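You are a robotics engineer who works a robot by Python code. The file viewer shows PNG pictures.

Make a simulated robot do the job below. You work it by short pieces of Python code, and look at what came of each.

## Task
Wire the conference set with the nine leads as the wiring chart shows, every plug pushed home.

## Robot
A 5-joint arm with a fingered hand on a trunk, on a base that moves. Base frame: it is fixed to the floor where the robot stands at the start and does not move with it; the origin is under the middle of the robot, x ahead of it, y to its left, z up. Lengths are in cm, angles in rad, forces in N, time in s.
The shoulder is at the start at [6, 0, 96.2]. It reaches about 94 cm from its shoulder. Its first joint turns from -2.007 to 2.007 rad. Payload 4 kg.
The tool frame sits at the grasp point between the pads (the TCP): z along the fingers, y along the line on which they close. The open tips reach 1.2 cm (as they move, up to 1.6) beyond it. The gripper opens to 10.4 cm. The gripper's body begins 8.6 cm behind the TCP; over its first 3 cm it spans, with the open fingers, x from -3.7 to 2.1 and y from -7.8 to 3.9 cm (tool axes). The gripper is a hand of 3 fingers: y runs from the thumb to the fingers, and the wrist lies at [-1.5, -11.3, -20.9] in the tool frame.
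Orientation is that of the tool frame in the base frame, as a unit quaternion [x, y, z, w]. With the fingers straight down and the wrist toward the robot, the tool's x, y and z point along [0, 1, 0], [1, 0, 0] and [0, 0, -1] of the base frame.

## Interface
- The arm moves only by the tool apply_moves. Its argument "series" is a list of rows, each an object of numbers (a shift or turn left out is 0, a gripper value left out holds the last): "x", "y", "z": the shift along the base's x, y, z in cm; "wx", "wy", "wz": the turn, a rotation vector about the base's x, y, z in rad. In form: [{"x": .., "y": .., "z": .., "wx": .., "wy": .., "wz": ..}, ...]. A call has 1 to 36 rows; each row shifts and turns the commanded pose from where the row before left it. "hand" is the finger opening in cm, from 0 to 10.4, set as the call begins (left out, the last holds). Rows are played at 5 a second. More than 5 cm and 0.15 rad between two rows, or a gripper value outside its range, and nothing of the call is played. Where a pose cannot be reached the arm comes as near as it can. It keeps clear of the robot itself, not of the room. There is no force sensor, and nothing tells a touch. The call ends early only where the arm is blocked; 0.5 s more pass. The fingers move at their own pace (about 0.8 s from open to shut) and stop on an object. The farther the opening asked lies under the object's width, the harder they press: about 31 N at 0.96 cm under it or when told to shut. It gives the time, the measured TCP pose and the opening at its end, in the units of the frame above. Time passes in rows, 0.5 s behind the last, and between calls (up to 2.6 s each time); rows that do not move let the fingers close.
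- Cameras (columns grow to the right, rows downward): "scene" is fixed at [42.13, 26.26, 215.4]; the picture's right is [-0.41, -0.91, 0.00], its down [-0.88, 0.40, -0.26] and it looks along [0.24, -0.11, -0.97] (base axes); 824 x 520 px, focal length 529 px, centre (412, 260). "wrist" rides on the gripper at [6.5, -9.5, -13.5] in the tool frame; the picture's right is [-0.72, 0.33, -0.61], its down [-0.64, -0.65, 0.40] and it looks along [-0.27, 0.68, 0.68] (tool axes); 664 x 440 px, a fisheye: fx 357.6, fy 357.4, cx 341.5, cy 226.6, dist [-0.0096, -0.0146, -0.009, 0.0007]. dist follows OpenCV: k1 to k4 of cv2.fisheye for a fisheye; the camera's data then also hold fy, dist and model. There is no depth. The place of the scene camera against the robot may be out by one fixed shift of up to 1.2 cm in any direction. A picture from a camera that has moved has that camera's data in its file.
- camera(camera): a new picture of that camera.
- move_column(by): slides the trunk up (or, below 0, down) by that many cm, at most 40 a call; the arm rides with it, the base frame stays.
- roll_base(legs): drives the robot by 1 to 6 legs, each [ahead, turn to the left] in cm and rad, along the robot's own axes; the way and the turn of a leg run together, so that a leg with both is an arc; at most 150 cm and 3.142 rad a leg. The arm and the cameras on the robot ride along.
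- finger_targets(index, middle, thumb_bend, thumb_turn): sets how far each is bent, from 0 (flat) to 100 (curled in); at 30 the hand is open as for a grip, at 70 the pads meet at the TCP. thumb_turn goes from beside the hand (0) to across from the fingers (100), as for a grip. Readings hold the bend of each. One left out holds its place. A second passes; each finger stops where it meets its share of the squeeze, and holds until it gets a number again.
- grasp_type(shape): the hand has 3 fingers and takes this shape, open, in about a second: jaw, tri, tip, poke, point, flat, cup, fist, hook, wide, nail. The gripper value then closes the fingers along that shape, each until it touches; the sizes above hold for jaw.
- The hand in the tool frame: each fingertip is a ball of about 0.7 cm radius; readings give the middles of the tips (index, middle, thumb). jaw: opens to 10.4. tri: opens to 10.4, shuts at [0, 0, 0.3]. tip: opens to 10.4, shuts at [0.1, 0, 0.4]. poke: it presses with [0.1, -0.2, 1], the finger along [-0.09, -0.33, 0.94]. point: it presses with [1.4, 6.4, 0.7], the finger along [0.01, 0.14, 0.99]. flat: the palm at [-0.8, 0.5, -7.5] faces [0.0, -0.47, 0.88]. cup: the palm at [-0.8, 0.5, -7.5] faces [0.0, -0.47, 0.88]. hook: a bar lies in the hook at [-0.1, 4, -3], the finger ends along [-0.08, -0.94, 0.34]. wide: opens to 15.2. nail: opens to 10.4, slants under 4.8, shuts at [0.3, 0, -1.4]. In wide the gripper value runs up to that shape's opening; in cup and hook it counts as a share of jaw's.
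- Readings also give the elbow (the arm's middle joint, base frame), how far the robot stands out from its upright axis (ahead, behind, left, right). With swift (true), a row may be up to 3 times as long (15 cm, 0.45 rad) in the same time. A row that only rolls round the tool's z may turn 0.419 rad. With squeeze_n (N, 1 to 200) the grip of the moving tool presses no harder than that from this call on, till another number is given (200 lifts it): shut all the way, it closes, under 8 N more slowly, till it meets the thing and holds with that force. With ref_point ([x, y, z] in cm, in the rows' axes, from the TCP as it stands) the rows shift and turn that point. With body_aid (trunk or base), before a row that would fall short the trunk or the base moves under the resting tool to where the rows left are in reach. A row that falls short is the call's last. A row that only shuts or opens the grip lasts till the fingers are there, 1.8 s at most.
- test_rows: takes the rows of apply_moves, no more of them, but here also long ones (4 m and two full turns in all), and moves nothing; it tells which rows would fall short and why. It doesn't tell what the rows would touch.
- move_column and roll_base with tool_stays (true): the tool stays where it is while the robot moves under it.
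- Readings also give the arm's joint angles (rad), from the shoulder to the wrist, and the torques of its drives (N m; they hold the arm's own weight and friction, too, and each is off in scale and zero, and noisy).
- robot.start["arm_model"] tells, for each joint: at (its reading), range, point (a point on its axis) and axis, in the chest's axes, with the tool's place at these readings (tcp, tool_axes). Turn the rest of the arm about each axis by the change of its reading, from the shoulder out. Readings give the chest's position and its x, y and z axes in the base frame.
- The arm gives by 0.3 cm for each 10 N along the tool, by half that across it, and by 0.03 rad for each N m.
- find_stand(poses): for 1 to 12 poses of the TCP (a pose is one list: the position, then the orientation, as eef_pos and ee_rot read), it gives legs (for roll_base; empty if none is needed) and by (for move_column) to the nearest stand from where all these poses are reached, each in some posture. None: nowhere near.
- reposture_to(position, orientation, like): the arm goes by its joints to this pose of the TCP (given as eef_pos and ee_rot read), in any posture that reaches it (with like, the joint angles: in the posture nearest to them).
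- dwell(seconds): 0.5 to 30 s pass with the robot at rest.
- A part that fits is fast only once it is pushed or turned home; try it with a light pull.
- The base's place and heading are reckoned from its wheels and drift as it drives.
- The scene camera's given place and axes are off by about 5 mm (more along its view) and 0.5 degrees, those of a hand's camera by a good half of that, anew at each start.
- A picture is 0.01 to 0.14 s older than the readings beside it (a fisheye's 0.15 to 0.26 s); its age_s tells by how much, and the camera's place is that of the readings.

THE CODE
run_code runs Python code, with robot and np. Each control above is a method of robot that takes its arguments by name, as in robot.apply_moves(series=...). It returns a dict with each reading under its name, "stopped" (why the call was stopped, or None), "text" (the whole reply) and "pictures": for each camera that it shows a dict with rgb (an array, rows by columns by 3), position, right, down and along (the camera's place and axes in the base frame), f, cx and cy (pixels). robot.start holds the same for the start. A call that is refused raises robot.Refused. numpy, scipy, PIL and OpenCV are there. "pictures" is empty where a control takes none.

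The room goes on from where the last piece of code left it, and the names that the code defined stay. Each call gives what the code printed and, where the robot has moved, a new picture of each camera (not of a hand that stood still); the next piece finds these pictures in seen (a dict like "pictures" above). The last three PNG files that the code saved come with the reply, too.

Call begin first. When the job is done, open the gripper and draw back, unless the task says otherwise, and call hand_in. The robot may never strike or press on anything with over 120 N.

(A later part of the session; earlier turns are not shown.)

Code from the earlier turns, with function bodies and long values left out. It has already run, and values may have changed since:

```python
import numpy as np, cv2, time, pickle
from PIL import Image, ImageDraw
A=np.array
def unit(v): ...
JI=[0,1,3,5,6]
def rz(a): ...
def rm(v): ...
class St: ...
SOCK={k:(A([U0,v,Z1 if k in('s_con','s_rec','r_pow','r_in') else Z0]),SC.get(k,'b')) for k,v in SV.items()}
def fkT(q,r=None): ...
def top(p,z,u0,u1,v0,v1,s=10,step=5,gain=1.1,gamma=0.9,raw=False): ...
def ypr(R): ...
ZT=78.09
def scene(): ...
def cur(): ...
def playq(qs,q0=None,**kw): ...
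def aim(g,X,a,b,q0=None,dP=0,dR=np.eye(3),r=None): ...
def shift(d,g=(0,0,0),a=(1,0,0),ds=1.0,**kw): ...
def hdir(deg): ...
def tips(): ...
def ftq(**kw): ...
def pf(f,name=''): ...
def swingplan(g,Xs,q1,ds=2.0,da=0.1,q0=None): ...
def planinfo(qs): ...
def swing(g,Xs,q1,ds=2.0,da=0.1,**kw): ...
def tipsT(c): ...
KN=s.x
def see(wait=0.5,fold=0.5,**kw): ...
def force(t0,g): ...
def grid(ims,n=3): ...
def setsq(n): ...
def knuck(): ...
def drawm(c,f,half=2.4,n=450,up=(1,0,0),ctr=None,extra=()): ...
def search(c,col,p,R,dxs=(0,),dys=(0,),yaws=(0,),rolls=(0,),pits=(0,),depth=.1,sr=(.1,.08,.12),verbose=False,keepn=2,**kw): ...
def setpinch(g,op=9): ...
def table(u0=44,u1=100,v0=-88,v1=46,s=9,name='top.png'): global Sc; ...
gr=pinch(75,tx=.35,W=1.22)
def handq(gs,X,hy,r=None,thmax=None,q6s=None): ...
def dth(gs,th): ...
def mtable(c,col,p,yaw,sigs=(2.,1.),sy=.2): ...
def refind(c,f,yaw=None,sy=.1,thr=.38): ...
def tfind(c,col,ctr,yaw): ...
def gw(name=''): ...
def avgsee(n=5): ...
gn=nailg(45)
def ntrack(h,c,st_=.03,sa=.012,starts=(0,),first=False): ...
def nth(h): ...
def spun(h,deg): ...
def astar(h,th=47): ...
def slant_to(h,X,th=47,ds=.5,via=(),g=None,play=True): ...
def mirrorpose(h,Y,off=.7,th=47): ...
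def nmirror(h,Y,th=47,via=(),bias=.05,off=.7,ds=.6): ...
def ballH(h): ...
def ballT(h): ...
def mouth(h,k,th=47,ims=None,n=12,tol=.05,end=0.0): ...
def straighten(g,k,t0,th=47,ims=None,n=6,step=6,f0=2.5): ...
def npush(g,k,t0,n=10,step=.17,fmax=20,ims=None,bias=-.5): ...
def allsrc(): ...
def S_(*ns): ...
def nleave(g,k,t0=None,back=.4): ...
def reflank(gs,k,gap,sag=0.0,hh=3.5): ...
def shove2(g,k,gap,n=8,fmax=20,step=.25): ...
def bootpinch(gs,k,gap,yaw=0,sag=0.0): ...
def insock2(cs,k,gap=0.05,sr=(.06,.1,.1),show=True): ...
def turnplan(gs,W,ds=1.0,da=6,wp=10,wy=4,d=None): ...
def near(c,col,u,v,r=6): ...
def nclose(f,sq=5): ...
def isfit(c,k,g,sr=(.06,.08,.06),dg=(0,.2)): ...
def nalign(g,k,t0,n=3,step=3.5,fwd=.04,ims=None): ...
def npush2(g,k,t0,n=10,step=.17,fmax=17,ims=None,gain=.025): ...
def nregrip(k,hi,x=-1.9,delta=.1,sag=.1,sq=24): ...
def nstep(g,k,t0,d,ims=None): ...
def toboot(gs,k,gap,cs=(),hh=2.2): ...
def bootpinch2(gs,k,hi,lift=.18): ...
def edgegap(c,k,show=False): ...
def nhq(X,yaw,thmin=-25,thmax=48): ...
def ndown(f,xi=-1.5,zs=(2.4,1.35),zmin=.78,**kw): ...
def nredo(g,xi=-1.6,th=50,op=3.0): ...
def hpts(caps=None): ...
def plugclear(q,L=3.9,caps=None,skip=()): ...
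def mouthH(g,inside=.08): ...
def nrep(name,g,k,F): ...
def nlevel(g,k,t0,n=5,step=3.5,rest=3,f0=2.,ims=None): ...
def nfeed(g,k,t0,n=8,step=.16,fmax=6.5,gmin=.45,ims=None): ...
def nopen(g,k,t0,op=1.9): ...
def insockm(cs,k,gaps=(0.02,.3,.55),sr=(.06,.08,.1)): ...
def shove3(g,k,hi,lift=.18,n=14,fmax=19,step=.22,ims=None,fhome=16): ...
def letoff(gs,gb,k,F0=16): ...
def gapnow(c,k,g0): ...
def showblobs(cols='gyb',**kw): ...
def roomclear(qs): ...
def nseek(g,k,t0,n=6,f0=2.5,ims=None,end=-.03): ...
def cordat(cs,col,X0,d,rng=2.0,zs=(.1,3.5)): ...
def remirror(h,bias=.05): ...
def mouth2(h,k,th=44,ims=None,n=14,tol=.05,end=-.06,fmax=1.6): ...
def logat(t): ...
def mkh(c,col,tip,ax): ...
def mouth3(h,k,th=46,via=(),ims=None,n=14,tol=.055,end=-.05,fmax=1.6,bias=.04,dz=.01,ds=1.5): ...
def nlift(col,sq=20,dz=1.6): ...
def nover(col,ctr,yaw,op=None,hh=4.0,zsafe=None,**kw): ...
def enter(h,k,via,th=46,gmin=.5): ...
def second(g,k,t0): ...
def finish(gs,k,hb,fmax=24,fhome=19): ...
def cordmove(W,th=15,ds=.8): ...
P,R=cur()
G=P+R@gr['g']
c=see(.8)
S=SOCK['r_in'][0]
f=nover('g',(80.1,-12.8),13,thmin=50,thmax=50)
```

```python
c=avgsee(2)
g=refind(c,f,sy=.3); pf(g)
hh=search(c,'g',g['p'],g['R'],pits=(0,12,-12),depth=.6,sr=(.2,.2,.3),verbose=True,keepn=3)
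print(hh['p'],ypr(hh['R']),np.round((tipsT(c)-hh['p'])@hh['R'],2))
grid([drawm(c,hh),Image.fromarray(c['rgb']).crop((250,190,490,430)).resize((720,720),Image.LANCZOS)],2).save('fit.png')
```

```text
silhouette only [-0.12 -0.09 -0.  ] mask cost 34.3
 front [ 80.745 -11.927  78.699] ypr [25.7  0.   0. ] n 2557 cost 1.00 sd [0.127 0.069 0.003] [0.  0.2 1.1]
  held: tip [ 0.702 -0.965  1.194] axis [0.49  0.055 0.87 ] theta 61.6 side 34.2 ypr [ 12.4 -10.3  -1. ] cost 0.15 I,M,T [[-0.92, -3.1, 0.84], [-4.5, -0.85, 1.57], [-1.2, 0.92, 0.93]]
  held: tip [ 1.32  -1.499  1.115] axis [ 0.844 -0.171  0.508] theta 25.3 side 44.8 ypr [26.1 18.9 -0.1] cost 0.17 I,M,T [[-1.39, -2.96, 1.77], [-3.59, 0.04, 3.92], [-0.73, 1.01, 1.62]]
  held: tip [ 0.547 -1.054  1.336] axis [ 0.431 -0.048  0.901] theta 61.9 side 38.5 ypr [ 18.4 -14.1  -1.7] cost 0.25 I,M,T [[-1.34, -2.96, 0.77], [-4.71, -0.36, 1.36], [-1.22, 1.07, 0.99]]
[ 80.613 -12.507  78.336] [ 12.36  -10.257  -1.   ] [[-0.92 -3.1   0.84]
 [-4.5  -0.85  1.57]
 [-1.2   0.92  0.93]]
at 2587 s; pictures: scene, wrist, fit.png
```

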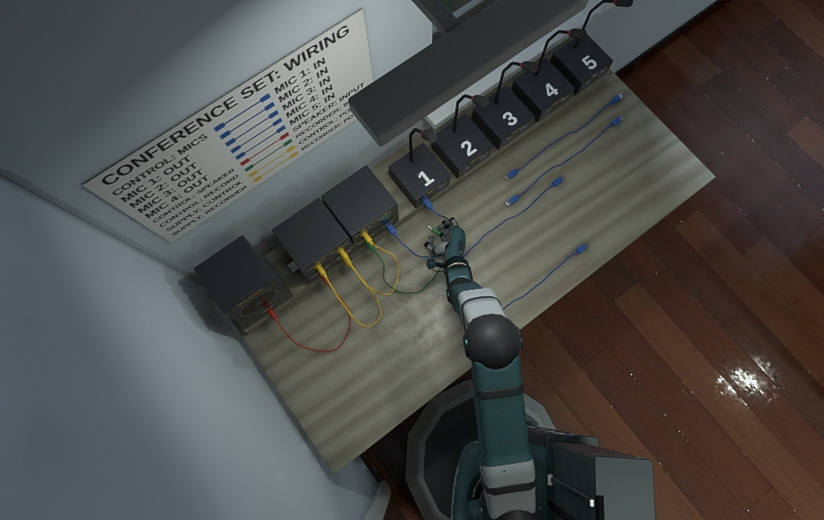

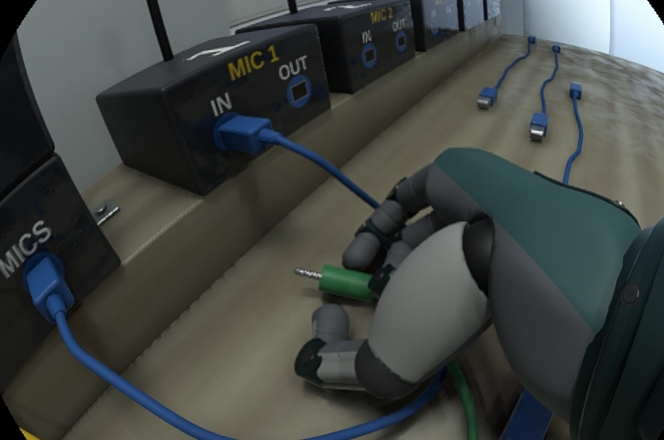

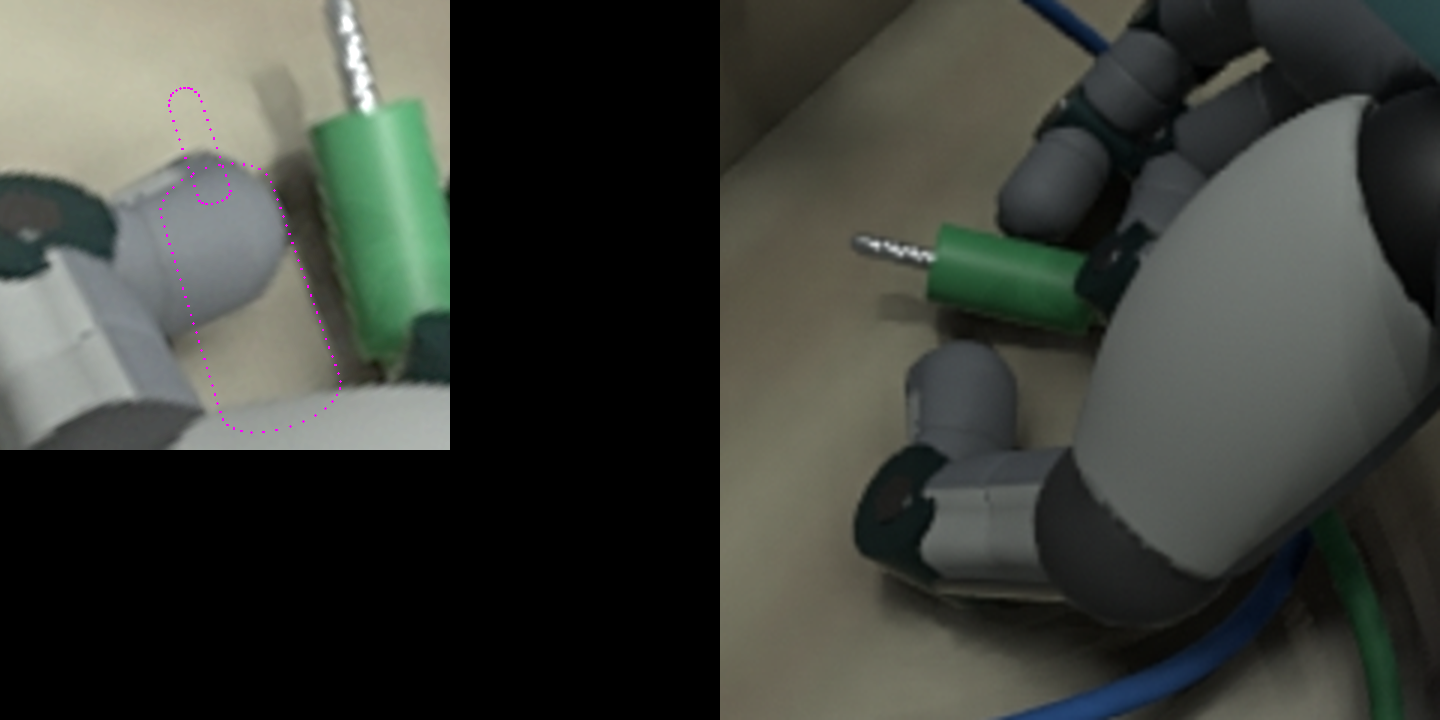

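```python
g=mtable(c,'g',A([81.6,-13.3,0]),12,sigs=(6.,3.5,2.),sy=.15); pf(g)
hh=search(c,'g',g['p'],g['R'],pits=(0,12,-12),depth=.5,sr=(.2,.2,.3),verbose=True,keepn=3)
print(hh['p'],ypr(hh['R']),np.round((tipsT(c)-hh['p'])@hh['R'],2),tipsT(c))
print('knuckles',[(np.round(c['P']+c['R']@p,2),r) for p,r in knuck()], np.round(c['P']+c['R']@KN,2))
drawm(c,hh).save('fit.png')
```

```text
front [ 81.782 -14.251  78.701] ypr [11.3  0.1  0. ] n 1899 cost 0.37 sd [0.006 0.004 0.002] [0.  0.2 0.2]
  held: tip [1.741 0.812 1.   ] axis [0.62  0.097 0.779] theta 54.0 side 32.8 ypr [10.  -1.1 -0. ] cost 0.36 I,M,T [[-1.29, -1.45, 0.31], [-4.8, 0.67, 1.56], [-1.73, 2.55, 0.37]]
  held: tip [1.697 0.517 0.592] axis [0.513 0.132 0.848] theta 61.8 side 30.8 ypr [ 7.9 -8.4 -0.6] cost 0.43 I,M,T [[-0.84, -1.8, -0.21], [-4.56, 0.19, 0.59], [-1.44, 2.19, -0.19]]
  held: tip [1.788 0.813 1.043] axis [0.661 0.057 0.748] theta 50.0 side 34.5 ypr [12.3  1.8 -0.3] cost 0.39 I,M,T [[-1.39, -1.35, 0.44], [-4.75, 0.91, 1.87], [-1.66, 2.67, 0.53]]
[ 81.552 -14.026  79.042] [10.035 -1.147 -0.011] [[-1.29 -1.45  0.31]
 [-4.8   0.67  1.56]
 [-1.73  2.55  0.37]] [[ 80.545 -15.681  79.381]
 [ 76.736 -14.196  80.693]
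 [ 79.413 -11.813  79.446]]
knuckles [(array([ 80.55, -15.68,  79.38]), 0.7), (array([ 76.74, -14.2 ,  80.69]), 0.7), (array([ 79.41, -11.81,  79.45]), 0.7), (array([ 80.13, -17.01,  80.12]), 0.85), (array([ 77.64, -15.43,  80.35]), 0.85)] [ 78.97 -16.52  79.6 ]
at 2587 s; pictures: fit.png
```

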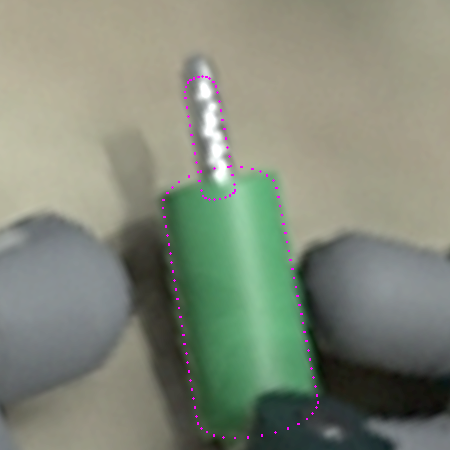

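```python
out=[]
for pt in (10,18,26,34):
    R1=g['R']@rm([0,-np.radians(pt),0]); w=unit(g['p']-c['position']); zf=ZT+.61+2.4*np.sin(np.radians(pt)); p1=g['p']+w*(zf-g['p'][2])/w[2]
    x=search(c,'g',p1,R1,yaws=(0,8,-8),depth=.15,sr=(.1,.1,.3)); print(pt,np.round(x['p'],2),np.round(ypr(x['R']),1),'cost %.2f'%x['med']); out.append(x)
grid([drawm(c,x) for x in out],4).save('fit.png')
table(62,90,-24,6,s=25,name='top.png')
```

```text
10 [ 81.5  -13.97  79.13] [10.4 -0.5 -0.2] cost 0.37
18 [ 81.48 -13.88  79.27] [21.9 14.3 -3.3] cost 0.47
26 [ 81.24 -13.62  79.68] [26.  21.  -6.2] cost 0.50
34 [ 81.16 -13.5   79.81] [ 30.5  32.1 -10.5] cost 0.58
at 2587 s; pictures: fit.png, top.png
```

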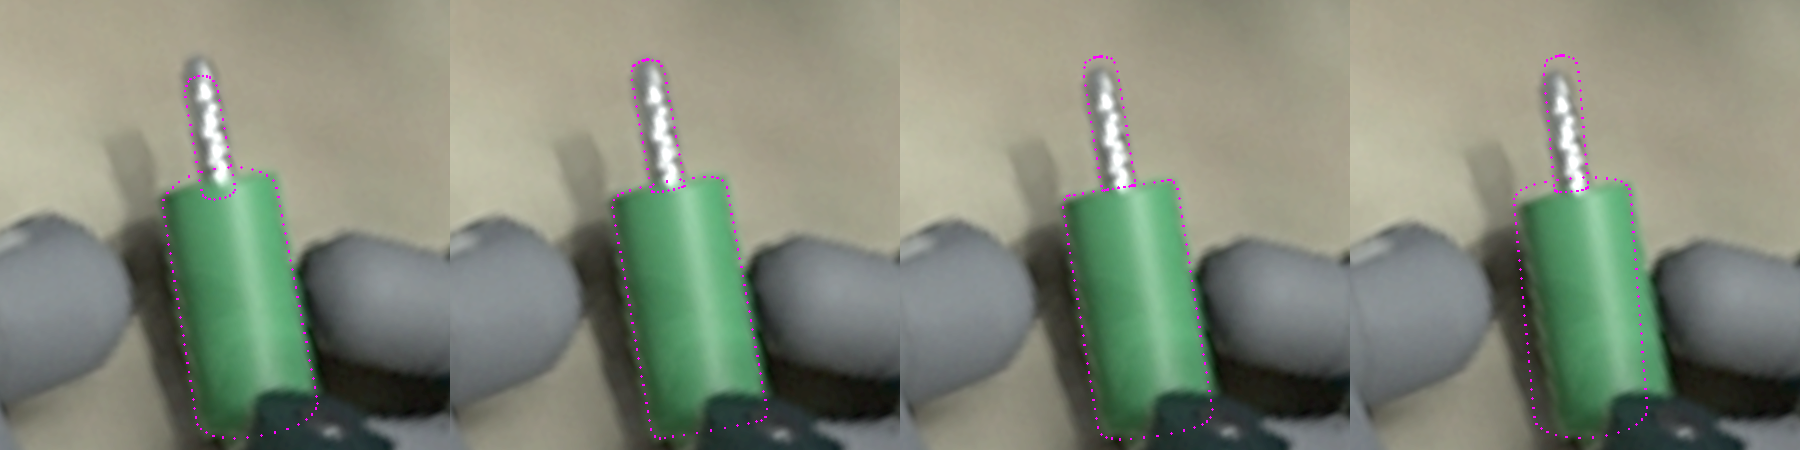

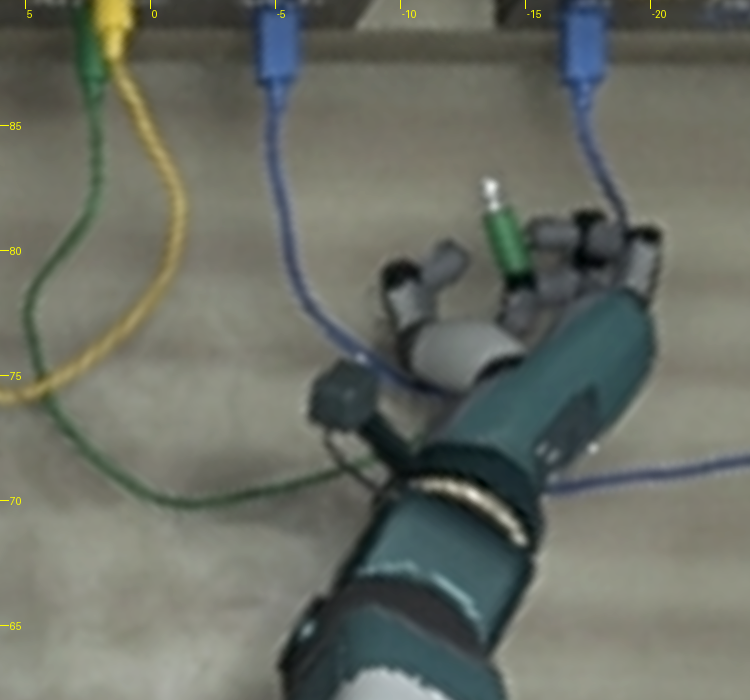

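```python
def freefit(c,g,pts=(0,8,16)):
    out=[]
    for pt in pts:
        R0=rz(np.radians(g['yaw'])); R1=R0@rm([0,-np.radians(pt),0]); w=unit(g['p']-c['position']); zf=ZT+.61+2.4*max(0,np.sin(np.radians(pt))); p1=g['p']+w*(zf-g['p'][2])/w[2]
        x=search(c,'g',p1,R1,yaws=(0,8),depth=.1,sr=(.1,.05,.3)); out.append(x)
    print([(np.round(x['p'],2).tolist(),np.round(ypr(x['R'])[:2]).tolist(),round(x['med'],2)) for x in out]); return out
ims=[]
for j in range(3):
    shift([0,0,.45],g=gn['g'],a=gn['y'],ds=.45); c=see(.7)
    ims.append(Image.fromarray(c['rgb']).crop((270,220,420,370)).resize((600,600),Image.LANCZOS))
grid(ims,3).save('a.png'); table(62,90,-24,6,s=25,name='top.png')
```

```text
at 2592 s; pictures: scene, wrist, a.png, top.png
```

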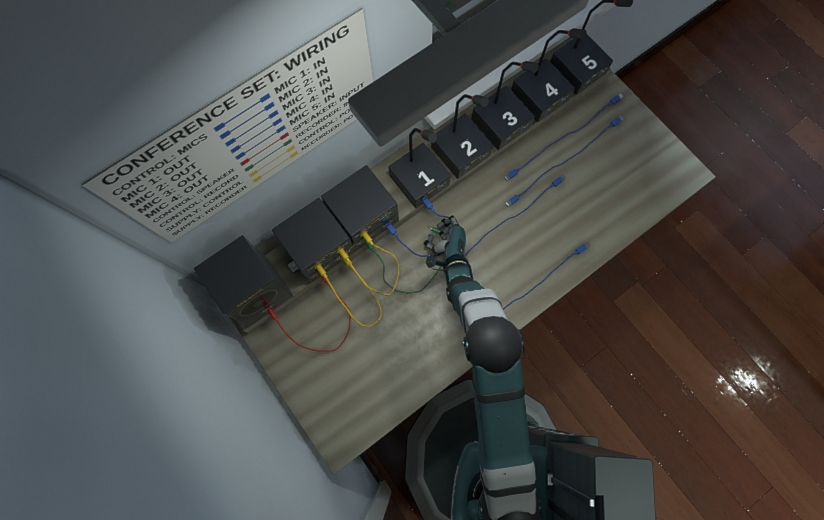

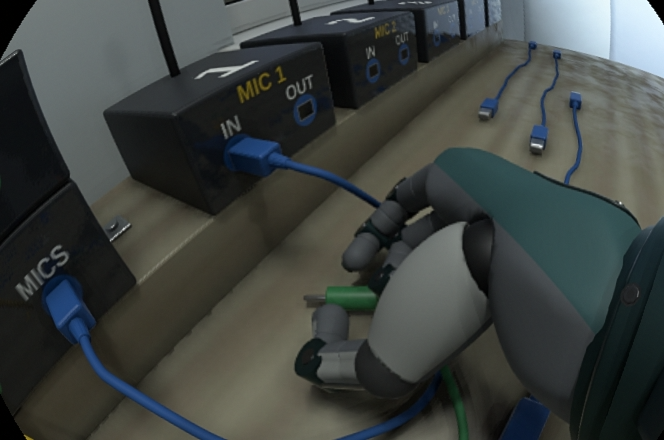

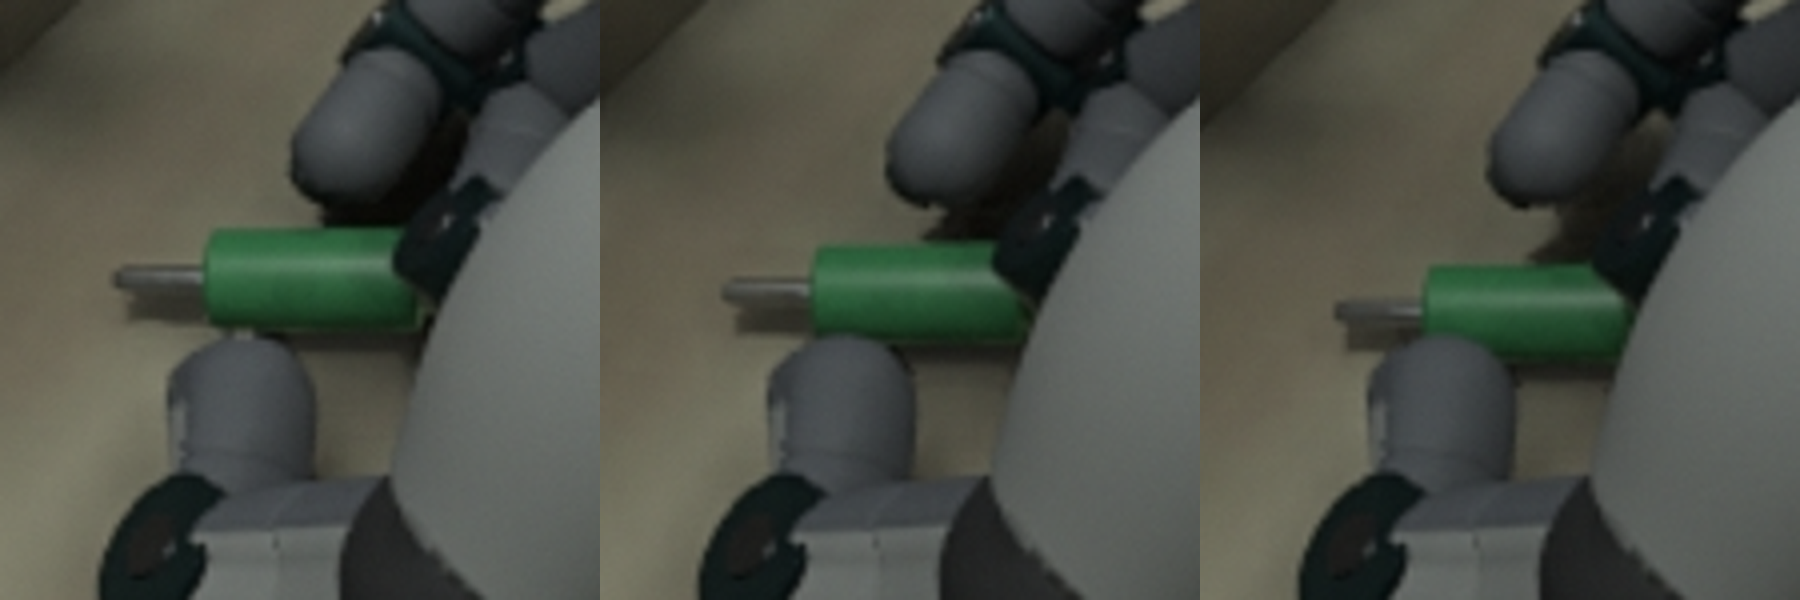

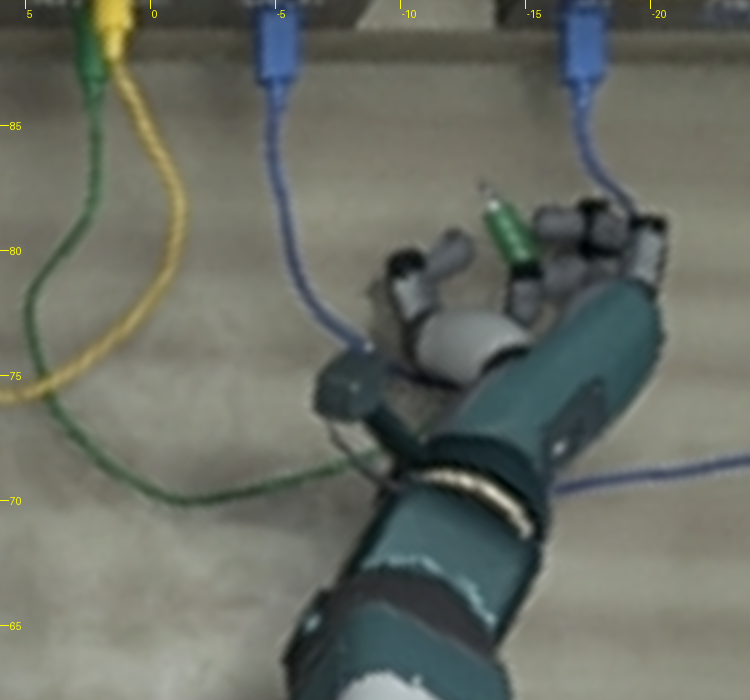

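```python
g=mtable(c,'g',A([81.5,-13.8,0]),27,sigs=(6.,3.5,2.),sy=.15); g=mtable(c,'g',g['p'],g['yaw']); pf(g); f=g
def rel_t(c,f): return np.round((tipsT(c)-f['p'])@f['R'],2).tolist()
print(rel_t(c,f))
ims=[]
for z in (2.0,1.5):
    T=tipsT(c)[[0,2]]; X=f['p']+f['R'][:,0]*(-1.6)-f['R'][:,1]*.45; d=X-T.mean(0); d[2]=0; shift(d,g=gn['g'],a=gn['y'],ds=.4)
    shift([0,0,ZT+z-T[:,2].min()],g=gn['g'],a=gn['y'],ds=.4); c=see(); f=mtable(c,'g',f['p'],f['yaw'],sigs=(6.,3.5,2.),sy=.15); pf(f); print(rel_t(c,f)); ims.append(drawm(c,f))
grid(ims,2).save('fit.png')
```

```text
front [ 81.764 -13.927  78.701] ypr [27.4  0.   0. ] n 1463 cost 0.23 sd [0.006 0.006 0.002] [0.  0.2 0.3]
[[-1.76, -0.81, 1.95], [-4.45, 2.1, 3.34], [-0.97, 2.99, 2.11]]
 front [ 80.931 -12.889  78.699] ypr [82.1  0.   0. ] n 523 cost 0.49 sd [0.01  0.014 0.002] [0.  0.2 0.4]
[[-3.98, -0.62, 1.43], [-3.15, 3.2, 2.96], [-0.43, 0.93, 1.6]]
 front [ 81.674 -13.943  78.698] ypr [86.4 -0.  -0. ] n 1201 cost 1.13 sd [0.017 0.019 0.002] [0.  0.2 0.7]
[[-2.45, -0.33, 1.44], [-1.38, 3.56, 2.59], [1.17, 1.06, 1.32]]
at 2597 s; pictures: scene, wrist, fit.png
```

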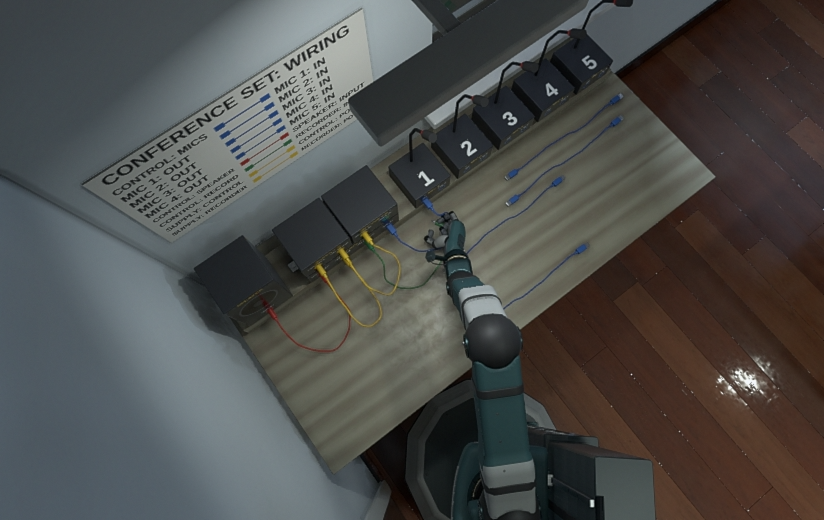

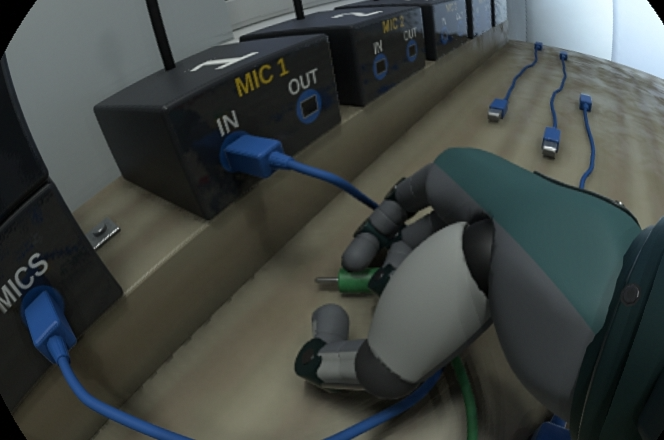

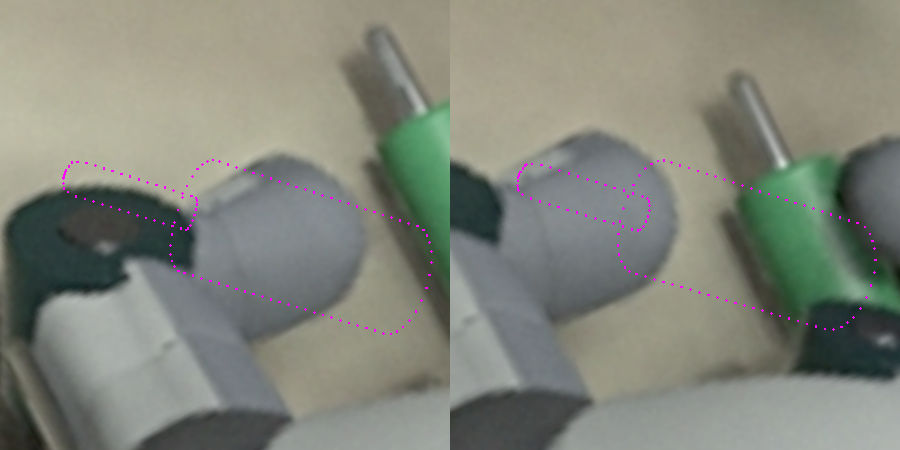

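```python
shift([0,0,1.0],g=gn['g'],a=gn['y'],ds=.5); shift([-1.0,3.0,2.5],g=gn['g'],a=gn['y'],ds=.7); shift([-5,2,4],g=gn['g'],a=gn['y'],ds=1.5); c=see(1)
table(62,90,-24,6,s=25,name='top.png')
```

```text
at 2602 s; pictures: scene, wrist, top.png
```

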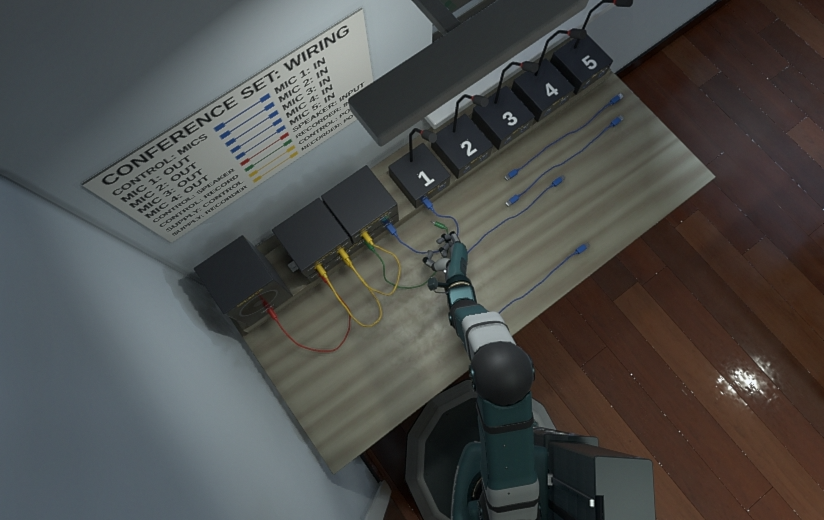

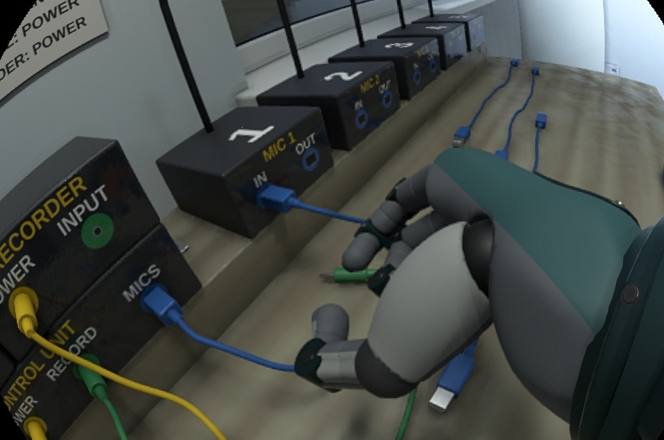

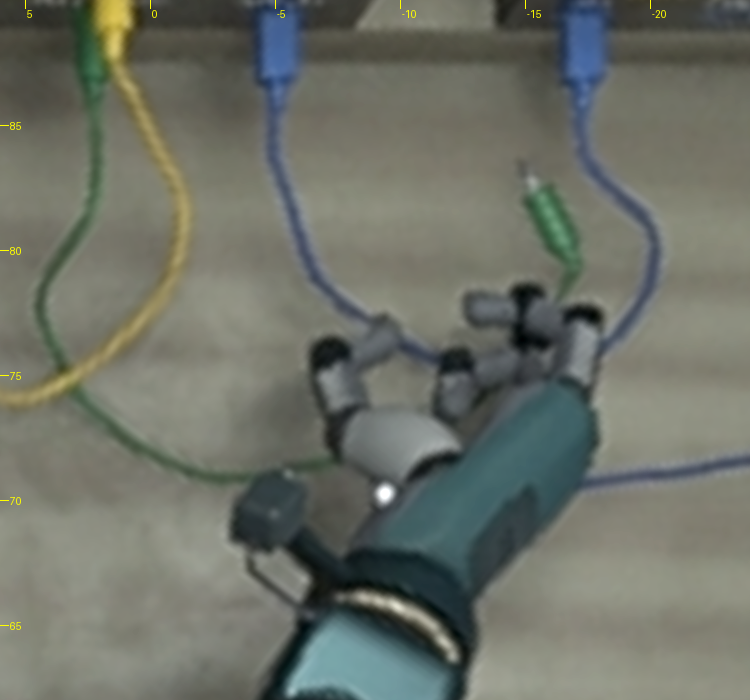

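```python
setpinch(gr,10)
X=A([72.0,-10.5,ZT+7]); q1,e=aim(gr['g'],X,dth(gr,50),hdir(10)); print(q1[JI],e)
playq(swingplan(gr['g'],[X],q1,ds=1.5)); c0=see()
X=A([74.0,-12.5,ZT+5.5]); q1,e=aim(gr['g'],X,dth(gr,15),hdir(-38)); print(q1[JI],e); qs=swingplan(gr['g'],[X],q1,ds=1); print(planinfo(qs),roomclear(qs))
playq(qs); c1=see()
grid([top(x,ZT+1.2,66,86,-24,-2,s=32) for x in (c0,c1)],2).save('a.png'); table(58,90,-24,8,s=25,name='top.png')
```

```text
[ 1.418  0.741  2.24  -1.072  0.837] 0.0005632414585465817
[1.416 0.695 1.756 0.447 1.841] 0.00045061660626455335
rows 15 zmin 80.6 umax 76.2 vmax 0.5 14.3
at 2610 s; pictures: scene, wrist, a.png, top.png
```

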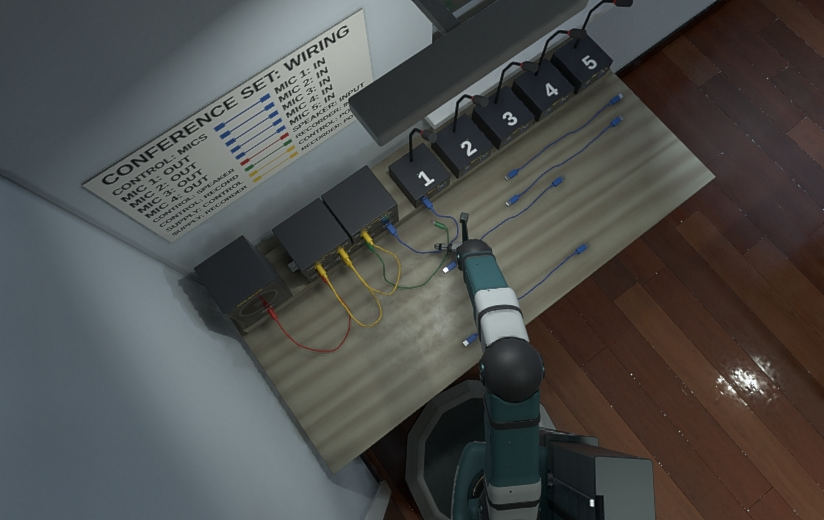

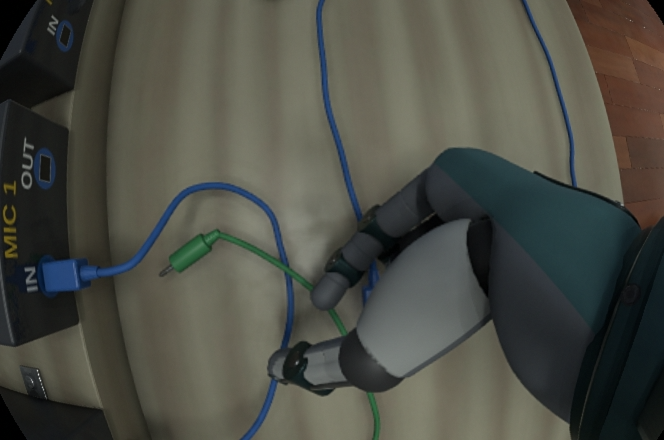

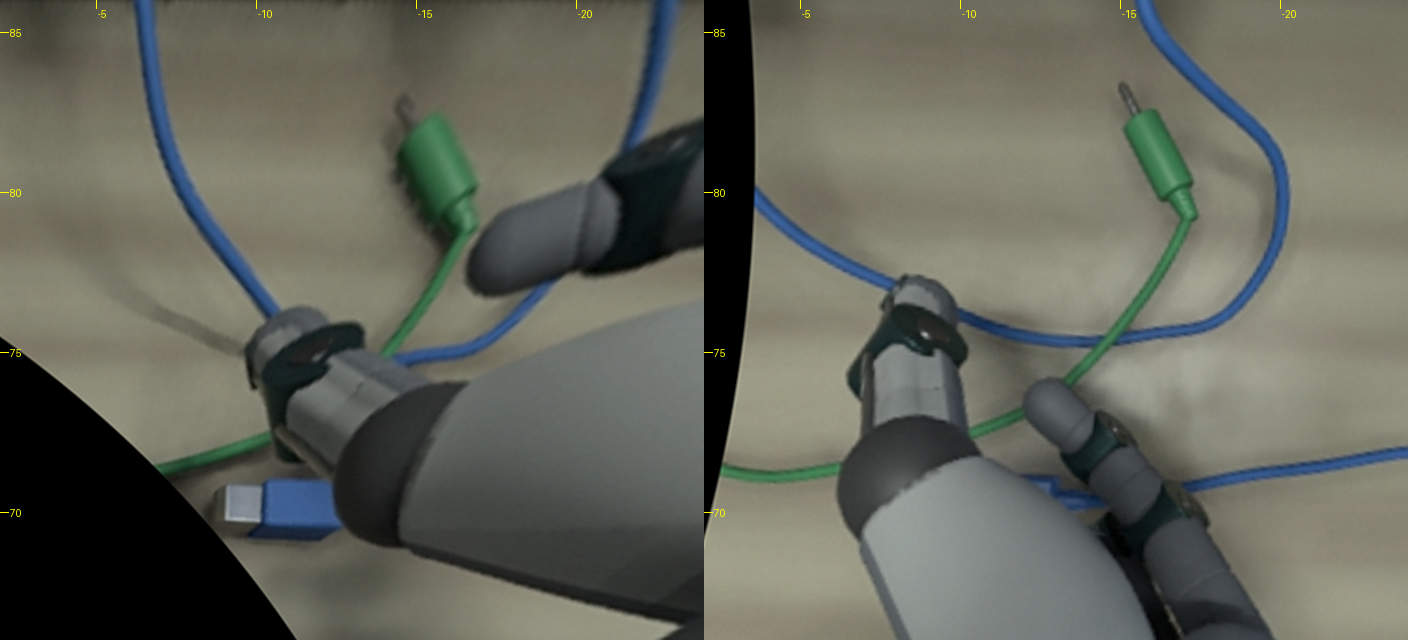

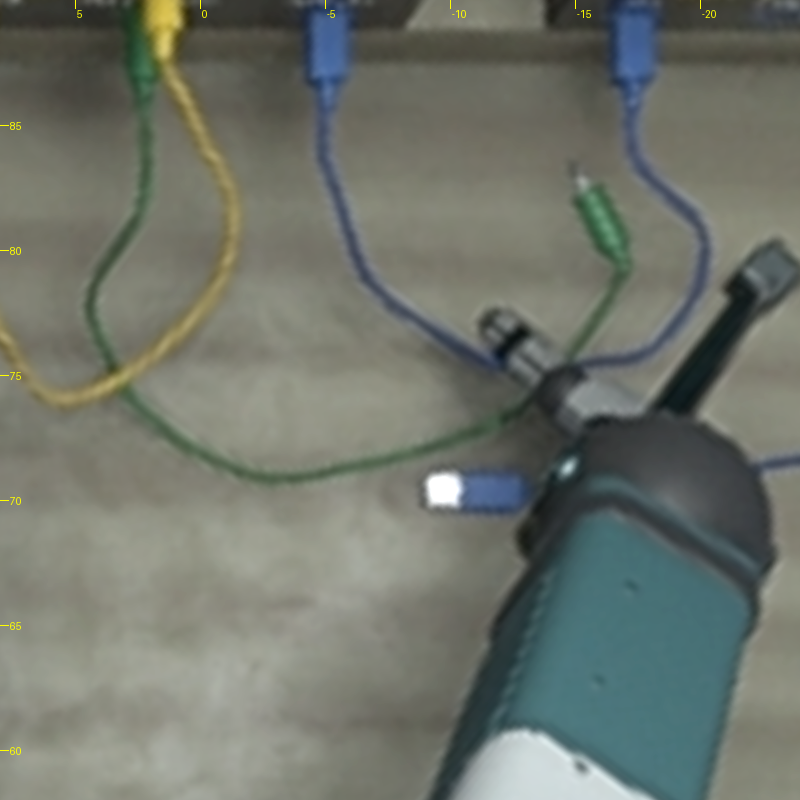

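```python
for x in ((78,-16.3),(77,-15.7),(76,-15)): print(cordat([c0,c1],'g',x,hdir(-32),rng=1.5))
for x in ((75.6,-16.5),(76.5,-18.5),(75.5,-15.5)): print('b',cordat([c0,c1],'b',x,hdir(-75),rng=1.5))
C,_=cordat([c0,c1],'g',(77.3,-15.9),hdir(-32),rng=1.5); print(C)
q1,e=aim(gr['g'],C+[0,0,2.5],dth(gr,15),hdir(-32)); P,R=fkT(q1); y=R@gr['y']; print(y)
It=C+y*1.0; Itool=tips()[0]
playq(swingplan(Itool,[It+[0,0,2.0]],q1,ds=1)); c2=see(); print(tipsT(c2),cordat([c0,c1,c2],'g',(77.3,-15.9),hdir(-32),rng=1.5))
```

```text
(array([ 77.944, -16.389,  78.491]), np.float64(0.8989282293940222))
(array([ 76.967, -15.752,  78.533]), np.float64(0.9640234763127599))
(array([ 75.991, -15.014,  78.618]), np.float64(0.99568280156071))
b (array([ 75.709, -16.471,  78.308]), np.float64(1.0))
b (array([ 76.413, -18.523,  78.469]), np.float64(0.9938173661899431))
b (array([ 75.546, -15.488,  78.357]), np.float64(0.8673863894986068))
[ 77.263 -15.959  78.517]
[-0.487 -0.779 -0.394]
[[ 76.796 -16.762  80.059]
 [ 72.811 -17.539  84.004]
 [ 78.627 -13.916  81.835]] (array([ 77.274, -15.941,  78.538]), np.float64(0.9025578478693564))
at 2612 s; pictures: scene, wrist
```

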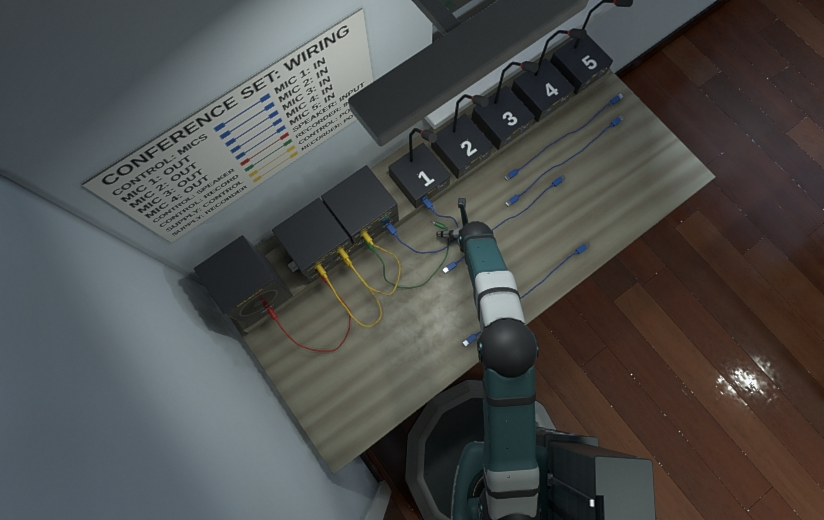

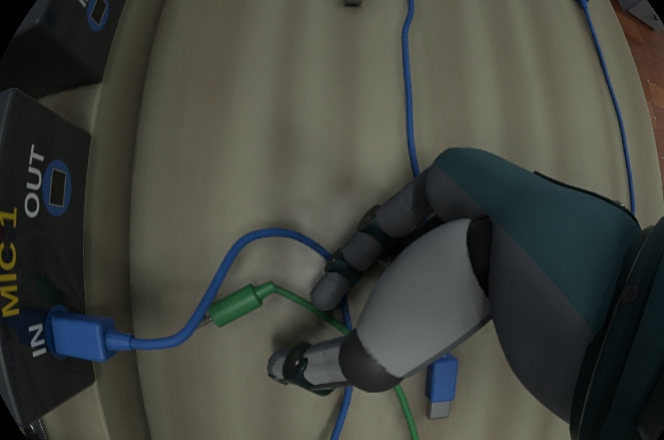

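```python
f=tfind(c1,'g',(81.3,-16),28); pf(f)
for hy in (0,8,16,24):
    X=f['p']+f['R'][:,0]*-1.6; X[2]=ZT+1; q,e,th,y2=handq(gr,X,hy); P,R=fkT(q)
    print(hy,q[JI],'th %.1f'%th,roomclear([q]),plugclear(q),planinfo([q]))
for x,d in (((74.5,-13.8),-45),((73.6,-12.6),-55),((72.5,-10),-70)): print(cordat([c1,scene()],'g',x,hdir(d),rng=1.5))
S_('refind','mtable')
```

```text
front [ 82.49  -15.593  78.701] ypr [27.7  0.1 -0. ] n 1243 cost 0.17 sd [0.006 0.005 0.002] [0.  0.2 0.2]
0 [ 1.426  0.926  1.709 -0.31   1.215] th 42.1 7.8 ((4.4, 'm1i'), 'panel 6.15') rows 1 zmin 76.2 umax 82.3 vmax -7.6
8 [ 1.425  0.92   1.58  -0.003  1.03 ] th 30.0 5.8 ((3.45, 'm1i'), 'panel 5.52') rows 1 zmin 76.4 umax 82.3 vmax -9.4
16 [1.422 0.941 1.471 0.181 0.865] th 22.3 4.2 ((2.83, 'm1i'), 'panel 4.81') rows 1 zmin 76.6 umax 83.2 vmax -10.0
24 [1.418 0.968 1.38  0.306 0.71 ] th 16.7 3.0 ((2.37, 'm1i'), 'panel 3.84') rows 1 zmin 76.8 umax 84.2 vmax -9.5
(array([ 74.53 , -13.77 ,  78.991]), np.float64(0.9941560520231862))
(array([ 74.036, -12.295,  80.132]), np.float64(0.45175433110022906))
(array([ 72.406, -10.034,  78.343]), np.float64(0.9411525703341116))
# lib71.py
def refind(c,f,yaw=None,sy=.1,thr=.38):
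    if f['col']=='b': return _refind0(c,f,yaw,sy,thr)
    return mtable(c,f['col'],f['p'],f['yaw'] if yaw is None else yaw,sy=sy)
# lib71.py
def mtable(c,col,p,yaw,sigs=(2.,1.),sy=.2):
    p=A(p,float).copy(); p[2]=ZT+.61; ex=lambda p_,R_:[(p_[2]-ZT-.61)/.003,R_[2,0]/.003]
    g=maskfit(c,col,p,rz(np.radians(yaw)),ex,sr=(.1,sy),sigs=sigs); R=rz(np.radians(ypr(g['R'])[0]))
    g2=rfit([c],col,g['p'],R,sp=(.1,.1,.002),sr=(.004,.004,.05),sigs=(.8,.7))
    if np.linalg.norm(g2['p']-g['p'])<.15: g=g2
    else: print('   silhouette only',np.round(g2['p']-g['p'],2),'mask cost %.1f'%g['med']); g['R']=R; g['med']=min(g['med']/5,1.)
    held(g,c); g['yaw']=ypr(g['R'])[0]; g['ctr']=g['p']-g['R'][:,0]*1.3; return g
at 2612 s; pictures: none, as the robot has not moved
```

```python
shift([-1,1,1.5],g=gr['g'],a=dth(gr,15),ds=.8)
hy=12; xi=-1.6; ims=[]
X=f['p']+f['R'][:,0]*(xi-1.5)+hdir(hy+90)*1.5; X[2]=ZT+3.6; q1,e,th,y2=handq(gr,X,hy); qs=swingplan(gr['g'],[X],q1,ds=1); print(planinfo(qs),roomclear(qs)); playq(qs); c=see(); f=refind(c,f,sy=.05); pf(f)
for z in (2.3,1.5):
    X=f['p']+f['R'][:,0]*xi+hdir(hy-90)*0.3; X[2]=ZT+z; q1,e,th,y2=handq(gr,X,hy); swing(gr['g'],[X],q1,ds=.6); c=see(); f=refind(c,f,sy=.05); pf(f); print(rel_t(c,f)); ims.append(drawm(c,f))
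    if f['med']>.6: break
grid(ims,2).save('fit.png')
```

```text
rows 9 zmin 78.8 umax 81.1 vmax -9.2 7.4
 front [ 82.515 -15.565  78.7  ] ypr [27.1 -0.1  0. ] n 1607 cost 0.40 sd [0.005 0.004 0.002] [0.  0.2 0.2]
 front [ 82.892 -16.382  78.7  ] ypr [27.9  0.  -0. ] n 1760 cost 0.40 sd [0.005 0.004 0.002] [0.  0.2 0.2]
[[-2.06, -0.49, 1.82], [-5.96, -0.42, 5.92], [-1.04, 3.18, 2.12]]
 front [ 82.931 -16.508  78.7  ] ypr [38.  0. -0.] n 1883 cost 0.23 sd [0.004 0.004 0.002] [0.  0.2 0.2]
[[-2.22, -0.87, 1.0], [-6.05, -0.16, 5.05], [-0.54, 2.46, 1.25]]
at 2620 s; pictures: scene, wrist, fit.png
```

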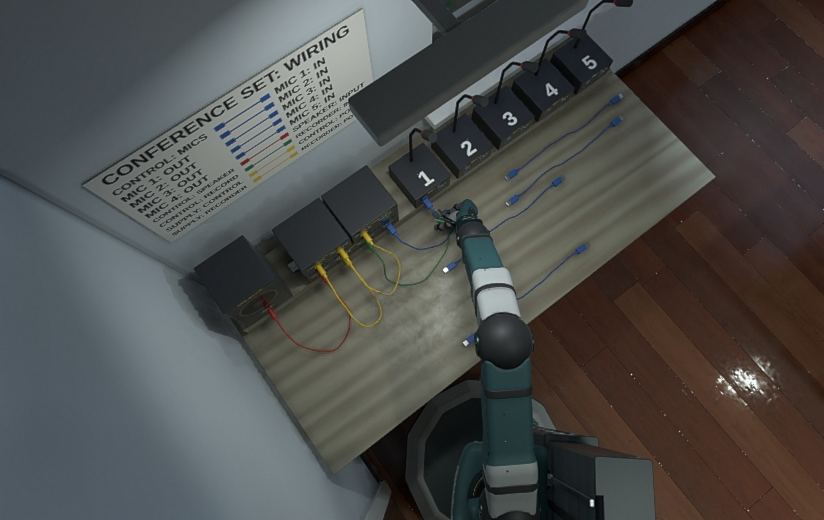

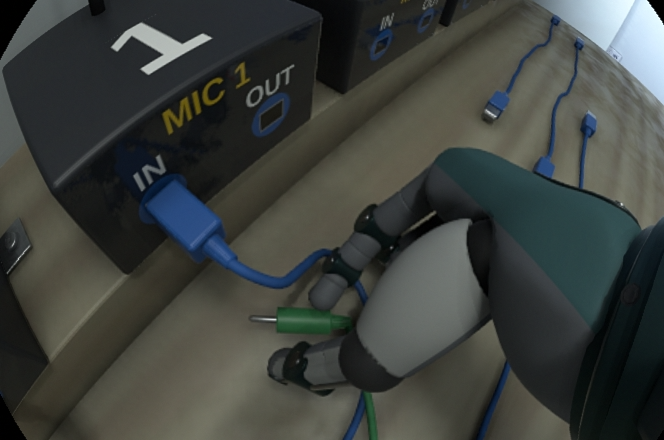

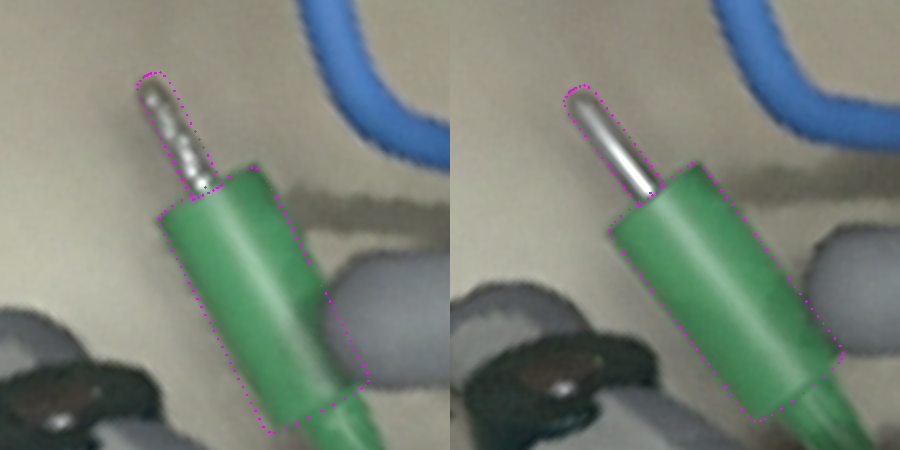

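```python
ims=[]; t0=tq()
for z in (1.2,.9):
    T=A(rel_t(c,f)); d=f['R'][:,1]*(-1.32-T[0,1])+f['R'][:,0]*np.clip(-1.9-T[0,0],-.4,.4); d[2]=0; shift(d,g=gr['g'],a=gr['y'],ds=.3)
    shift([0,0,ZT+z-tipsT(c)[0,2]],g=gr['g'],a=gr['y'],ds=.25); c=see(); f=refind(c,f,sy=.05); pf(f); print(rel_t(c,f),np.round(force(t0,gr['g']),1)); ims.append(drawm(c,f))
    if f['med']>.6: break
grid(ims,2).save('fit.png')
```

```text
front [ 83.037 -16.683  78.7  ] ypr [41.3  0.  -0. ] n 1763 cost 0.26 sd [0.004 0.004 0.002] [0.  0.2 0.2]
[[-1.99, -1.07, 0.63], [-5.73, -0.06, 4.7], [-0.08, 2.25, 0.9]] [ 0.  -0.4 -0.7]
 front [ 82.924 -16.568  78.701] ypr [45.3 -0.1 -0. ] n 1711 cost 0.33 sd [0.004 0.004 0.002] [0.  0.2 0.2]
[[-1.94, -1.19, 0.39], [-5.64, -0.03, 4.37], [0.16, 1.89, 0.58]] [-0.4 -0.2  0.1]
at 2624 s; pictures: scene, wrist, fit.png
```

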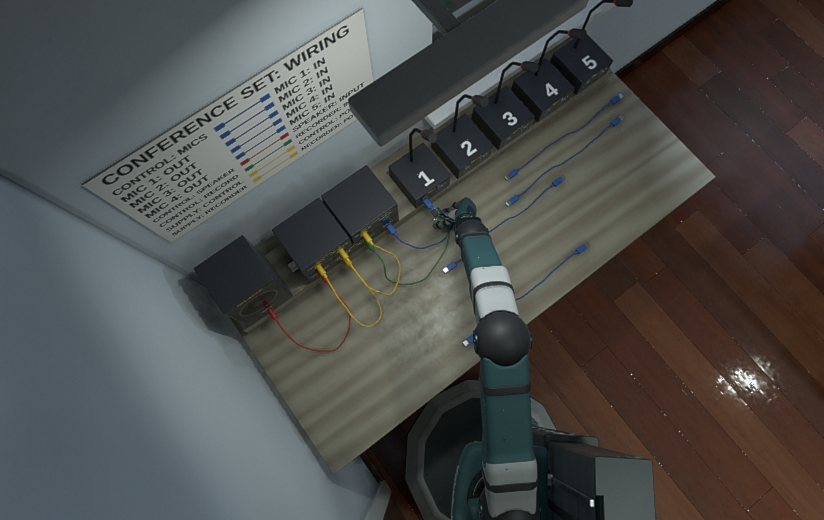

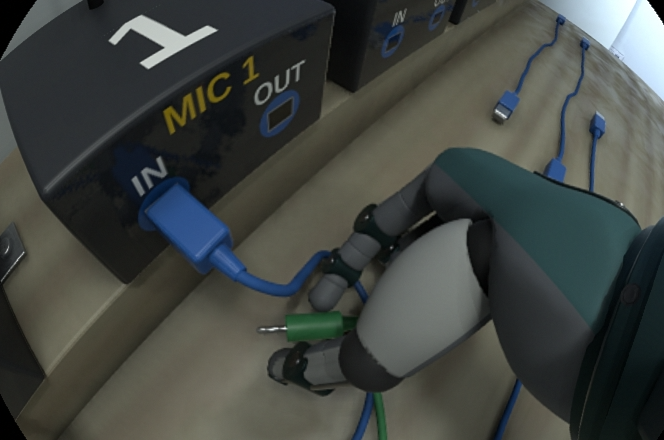

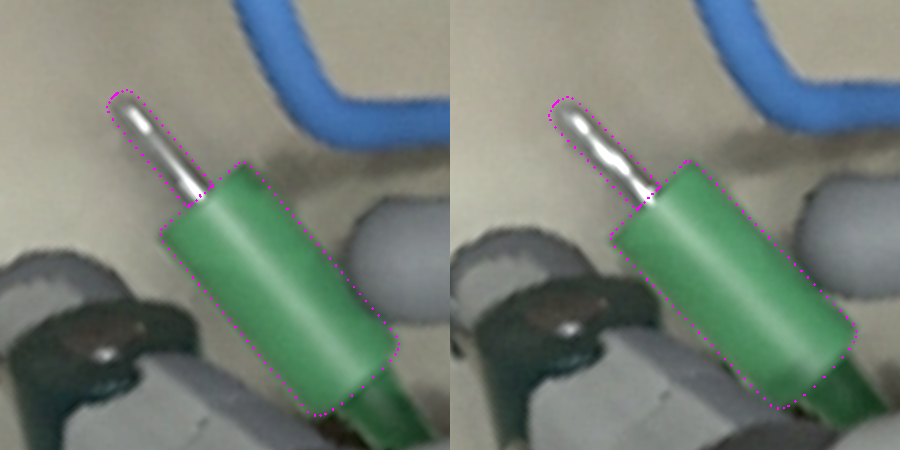

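```python
shift([0,0,ZT+.85-tipsT(c)[0,2]],g=gr['g'],a=gr['y'],ds=.2); c=see(); print(tipsT(c)[[0,2],2]-ZT,np.round(force(t0,gr['g']),1))
ftq(thumb_bend=gr['tb']-3); c=see(); setsq(10); ftq(thumb_bend=gr['tb']+12); c=see(.6); gw('closed'); print(tipsT(c)[[0,2],2]-ZT,np.round(force(t0,gr['g']),1))
g=mtable(c,'g',f['p']+[0,-.7,0],18,sigs=(6,3.5,2.),sy=.3); pf(g); print(rel_t(c,g)); drawm(c,g).save('fit.png')
```

```text
[0.841 1.038] [-0.4 -0.3  0. ]
closed width 1.22 bend [75.0, 100.0, 58.0, 99.0] [ 0.42 -0.4  -0.35] [ 0.33 -3.04  0.51] span 2.78
[0.937 0.802] [ 0.2 -0.6 -4.1]
 front [ 83.373 -17.055  78.7  ] ypr [29.5 -0.1  0. ] n 1172 cost 0.32 sd [0.006 0.005 0.002] [0.  0.2 0.3]
[[-1.5, -1.03, 0.32], [-5.39, -0.86, 4.43], [-0.54, 1.57, 0.19]]
at 2630 s; pictures: scene, wrist, fit.png
```

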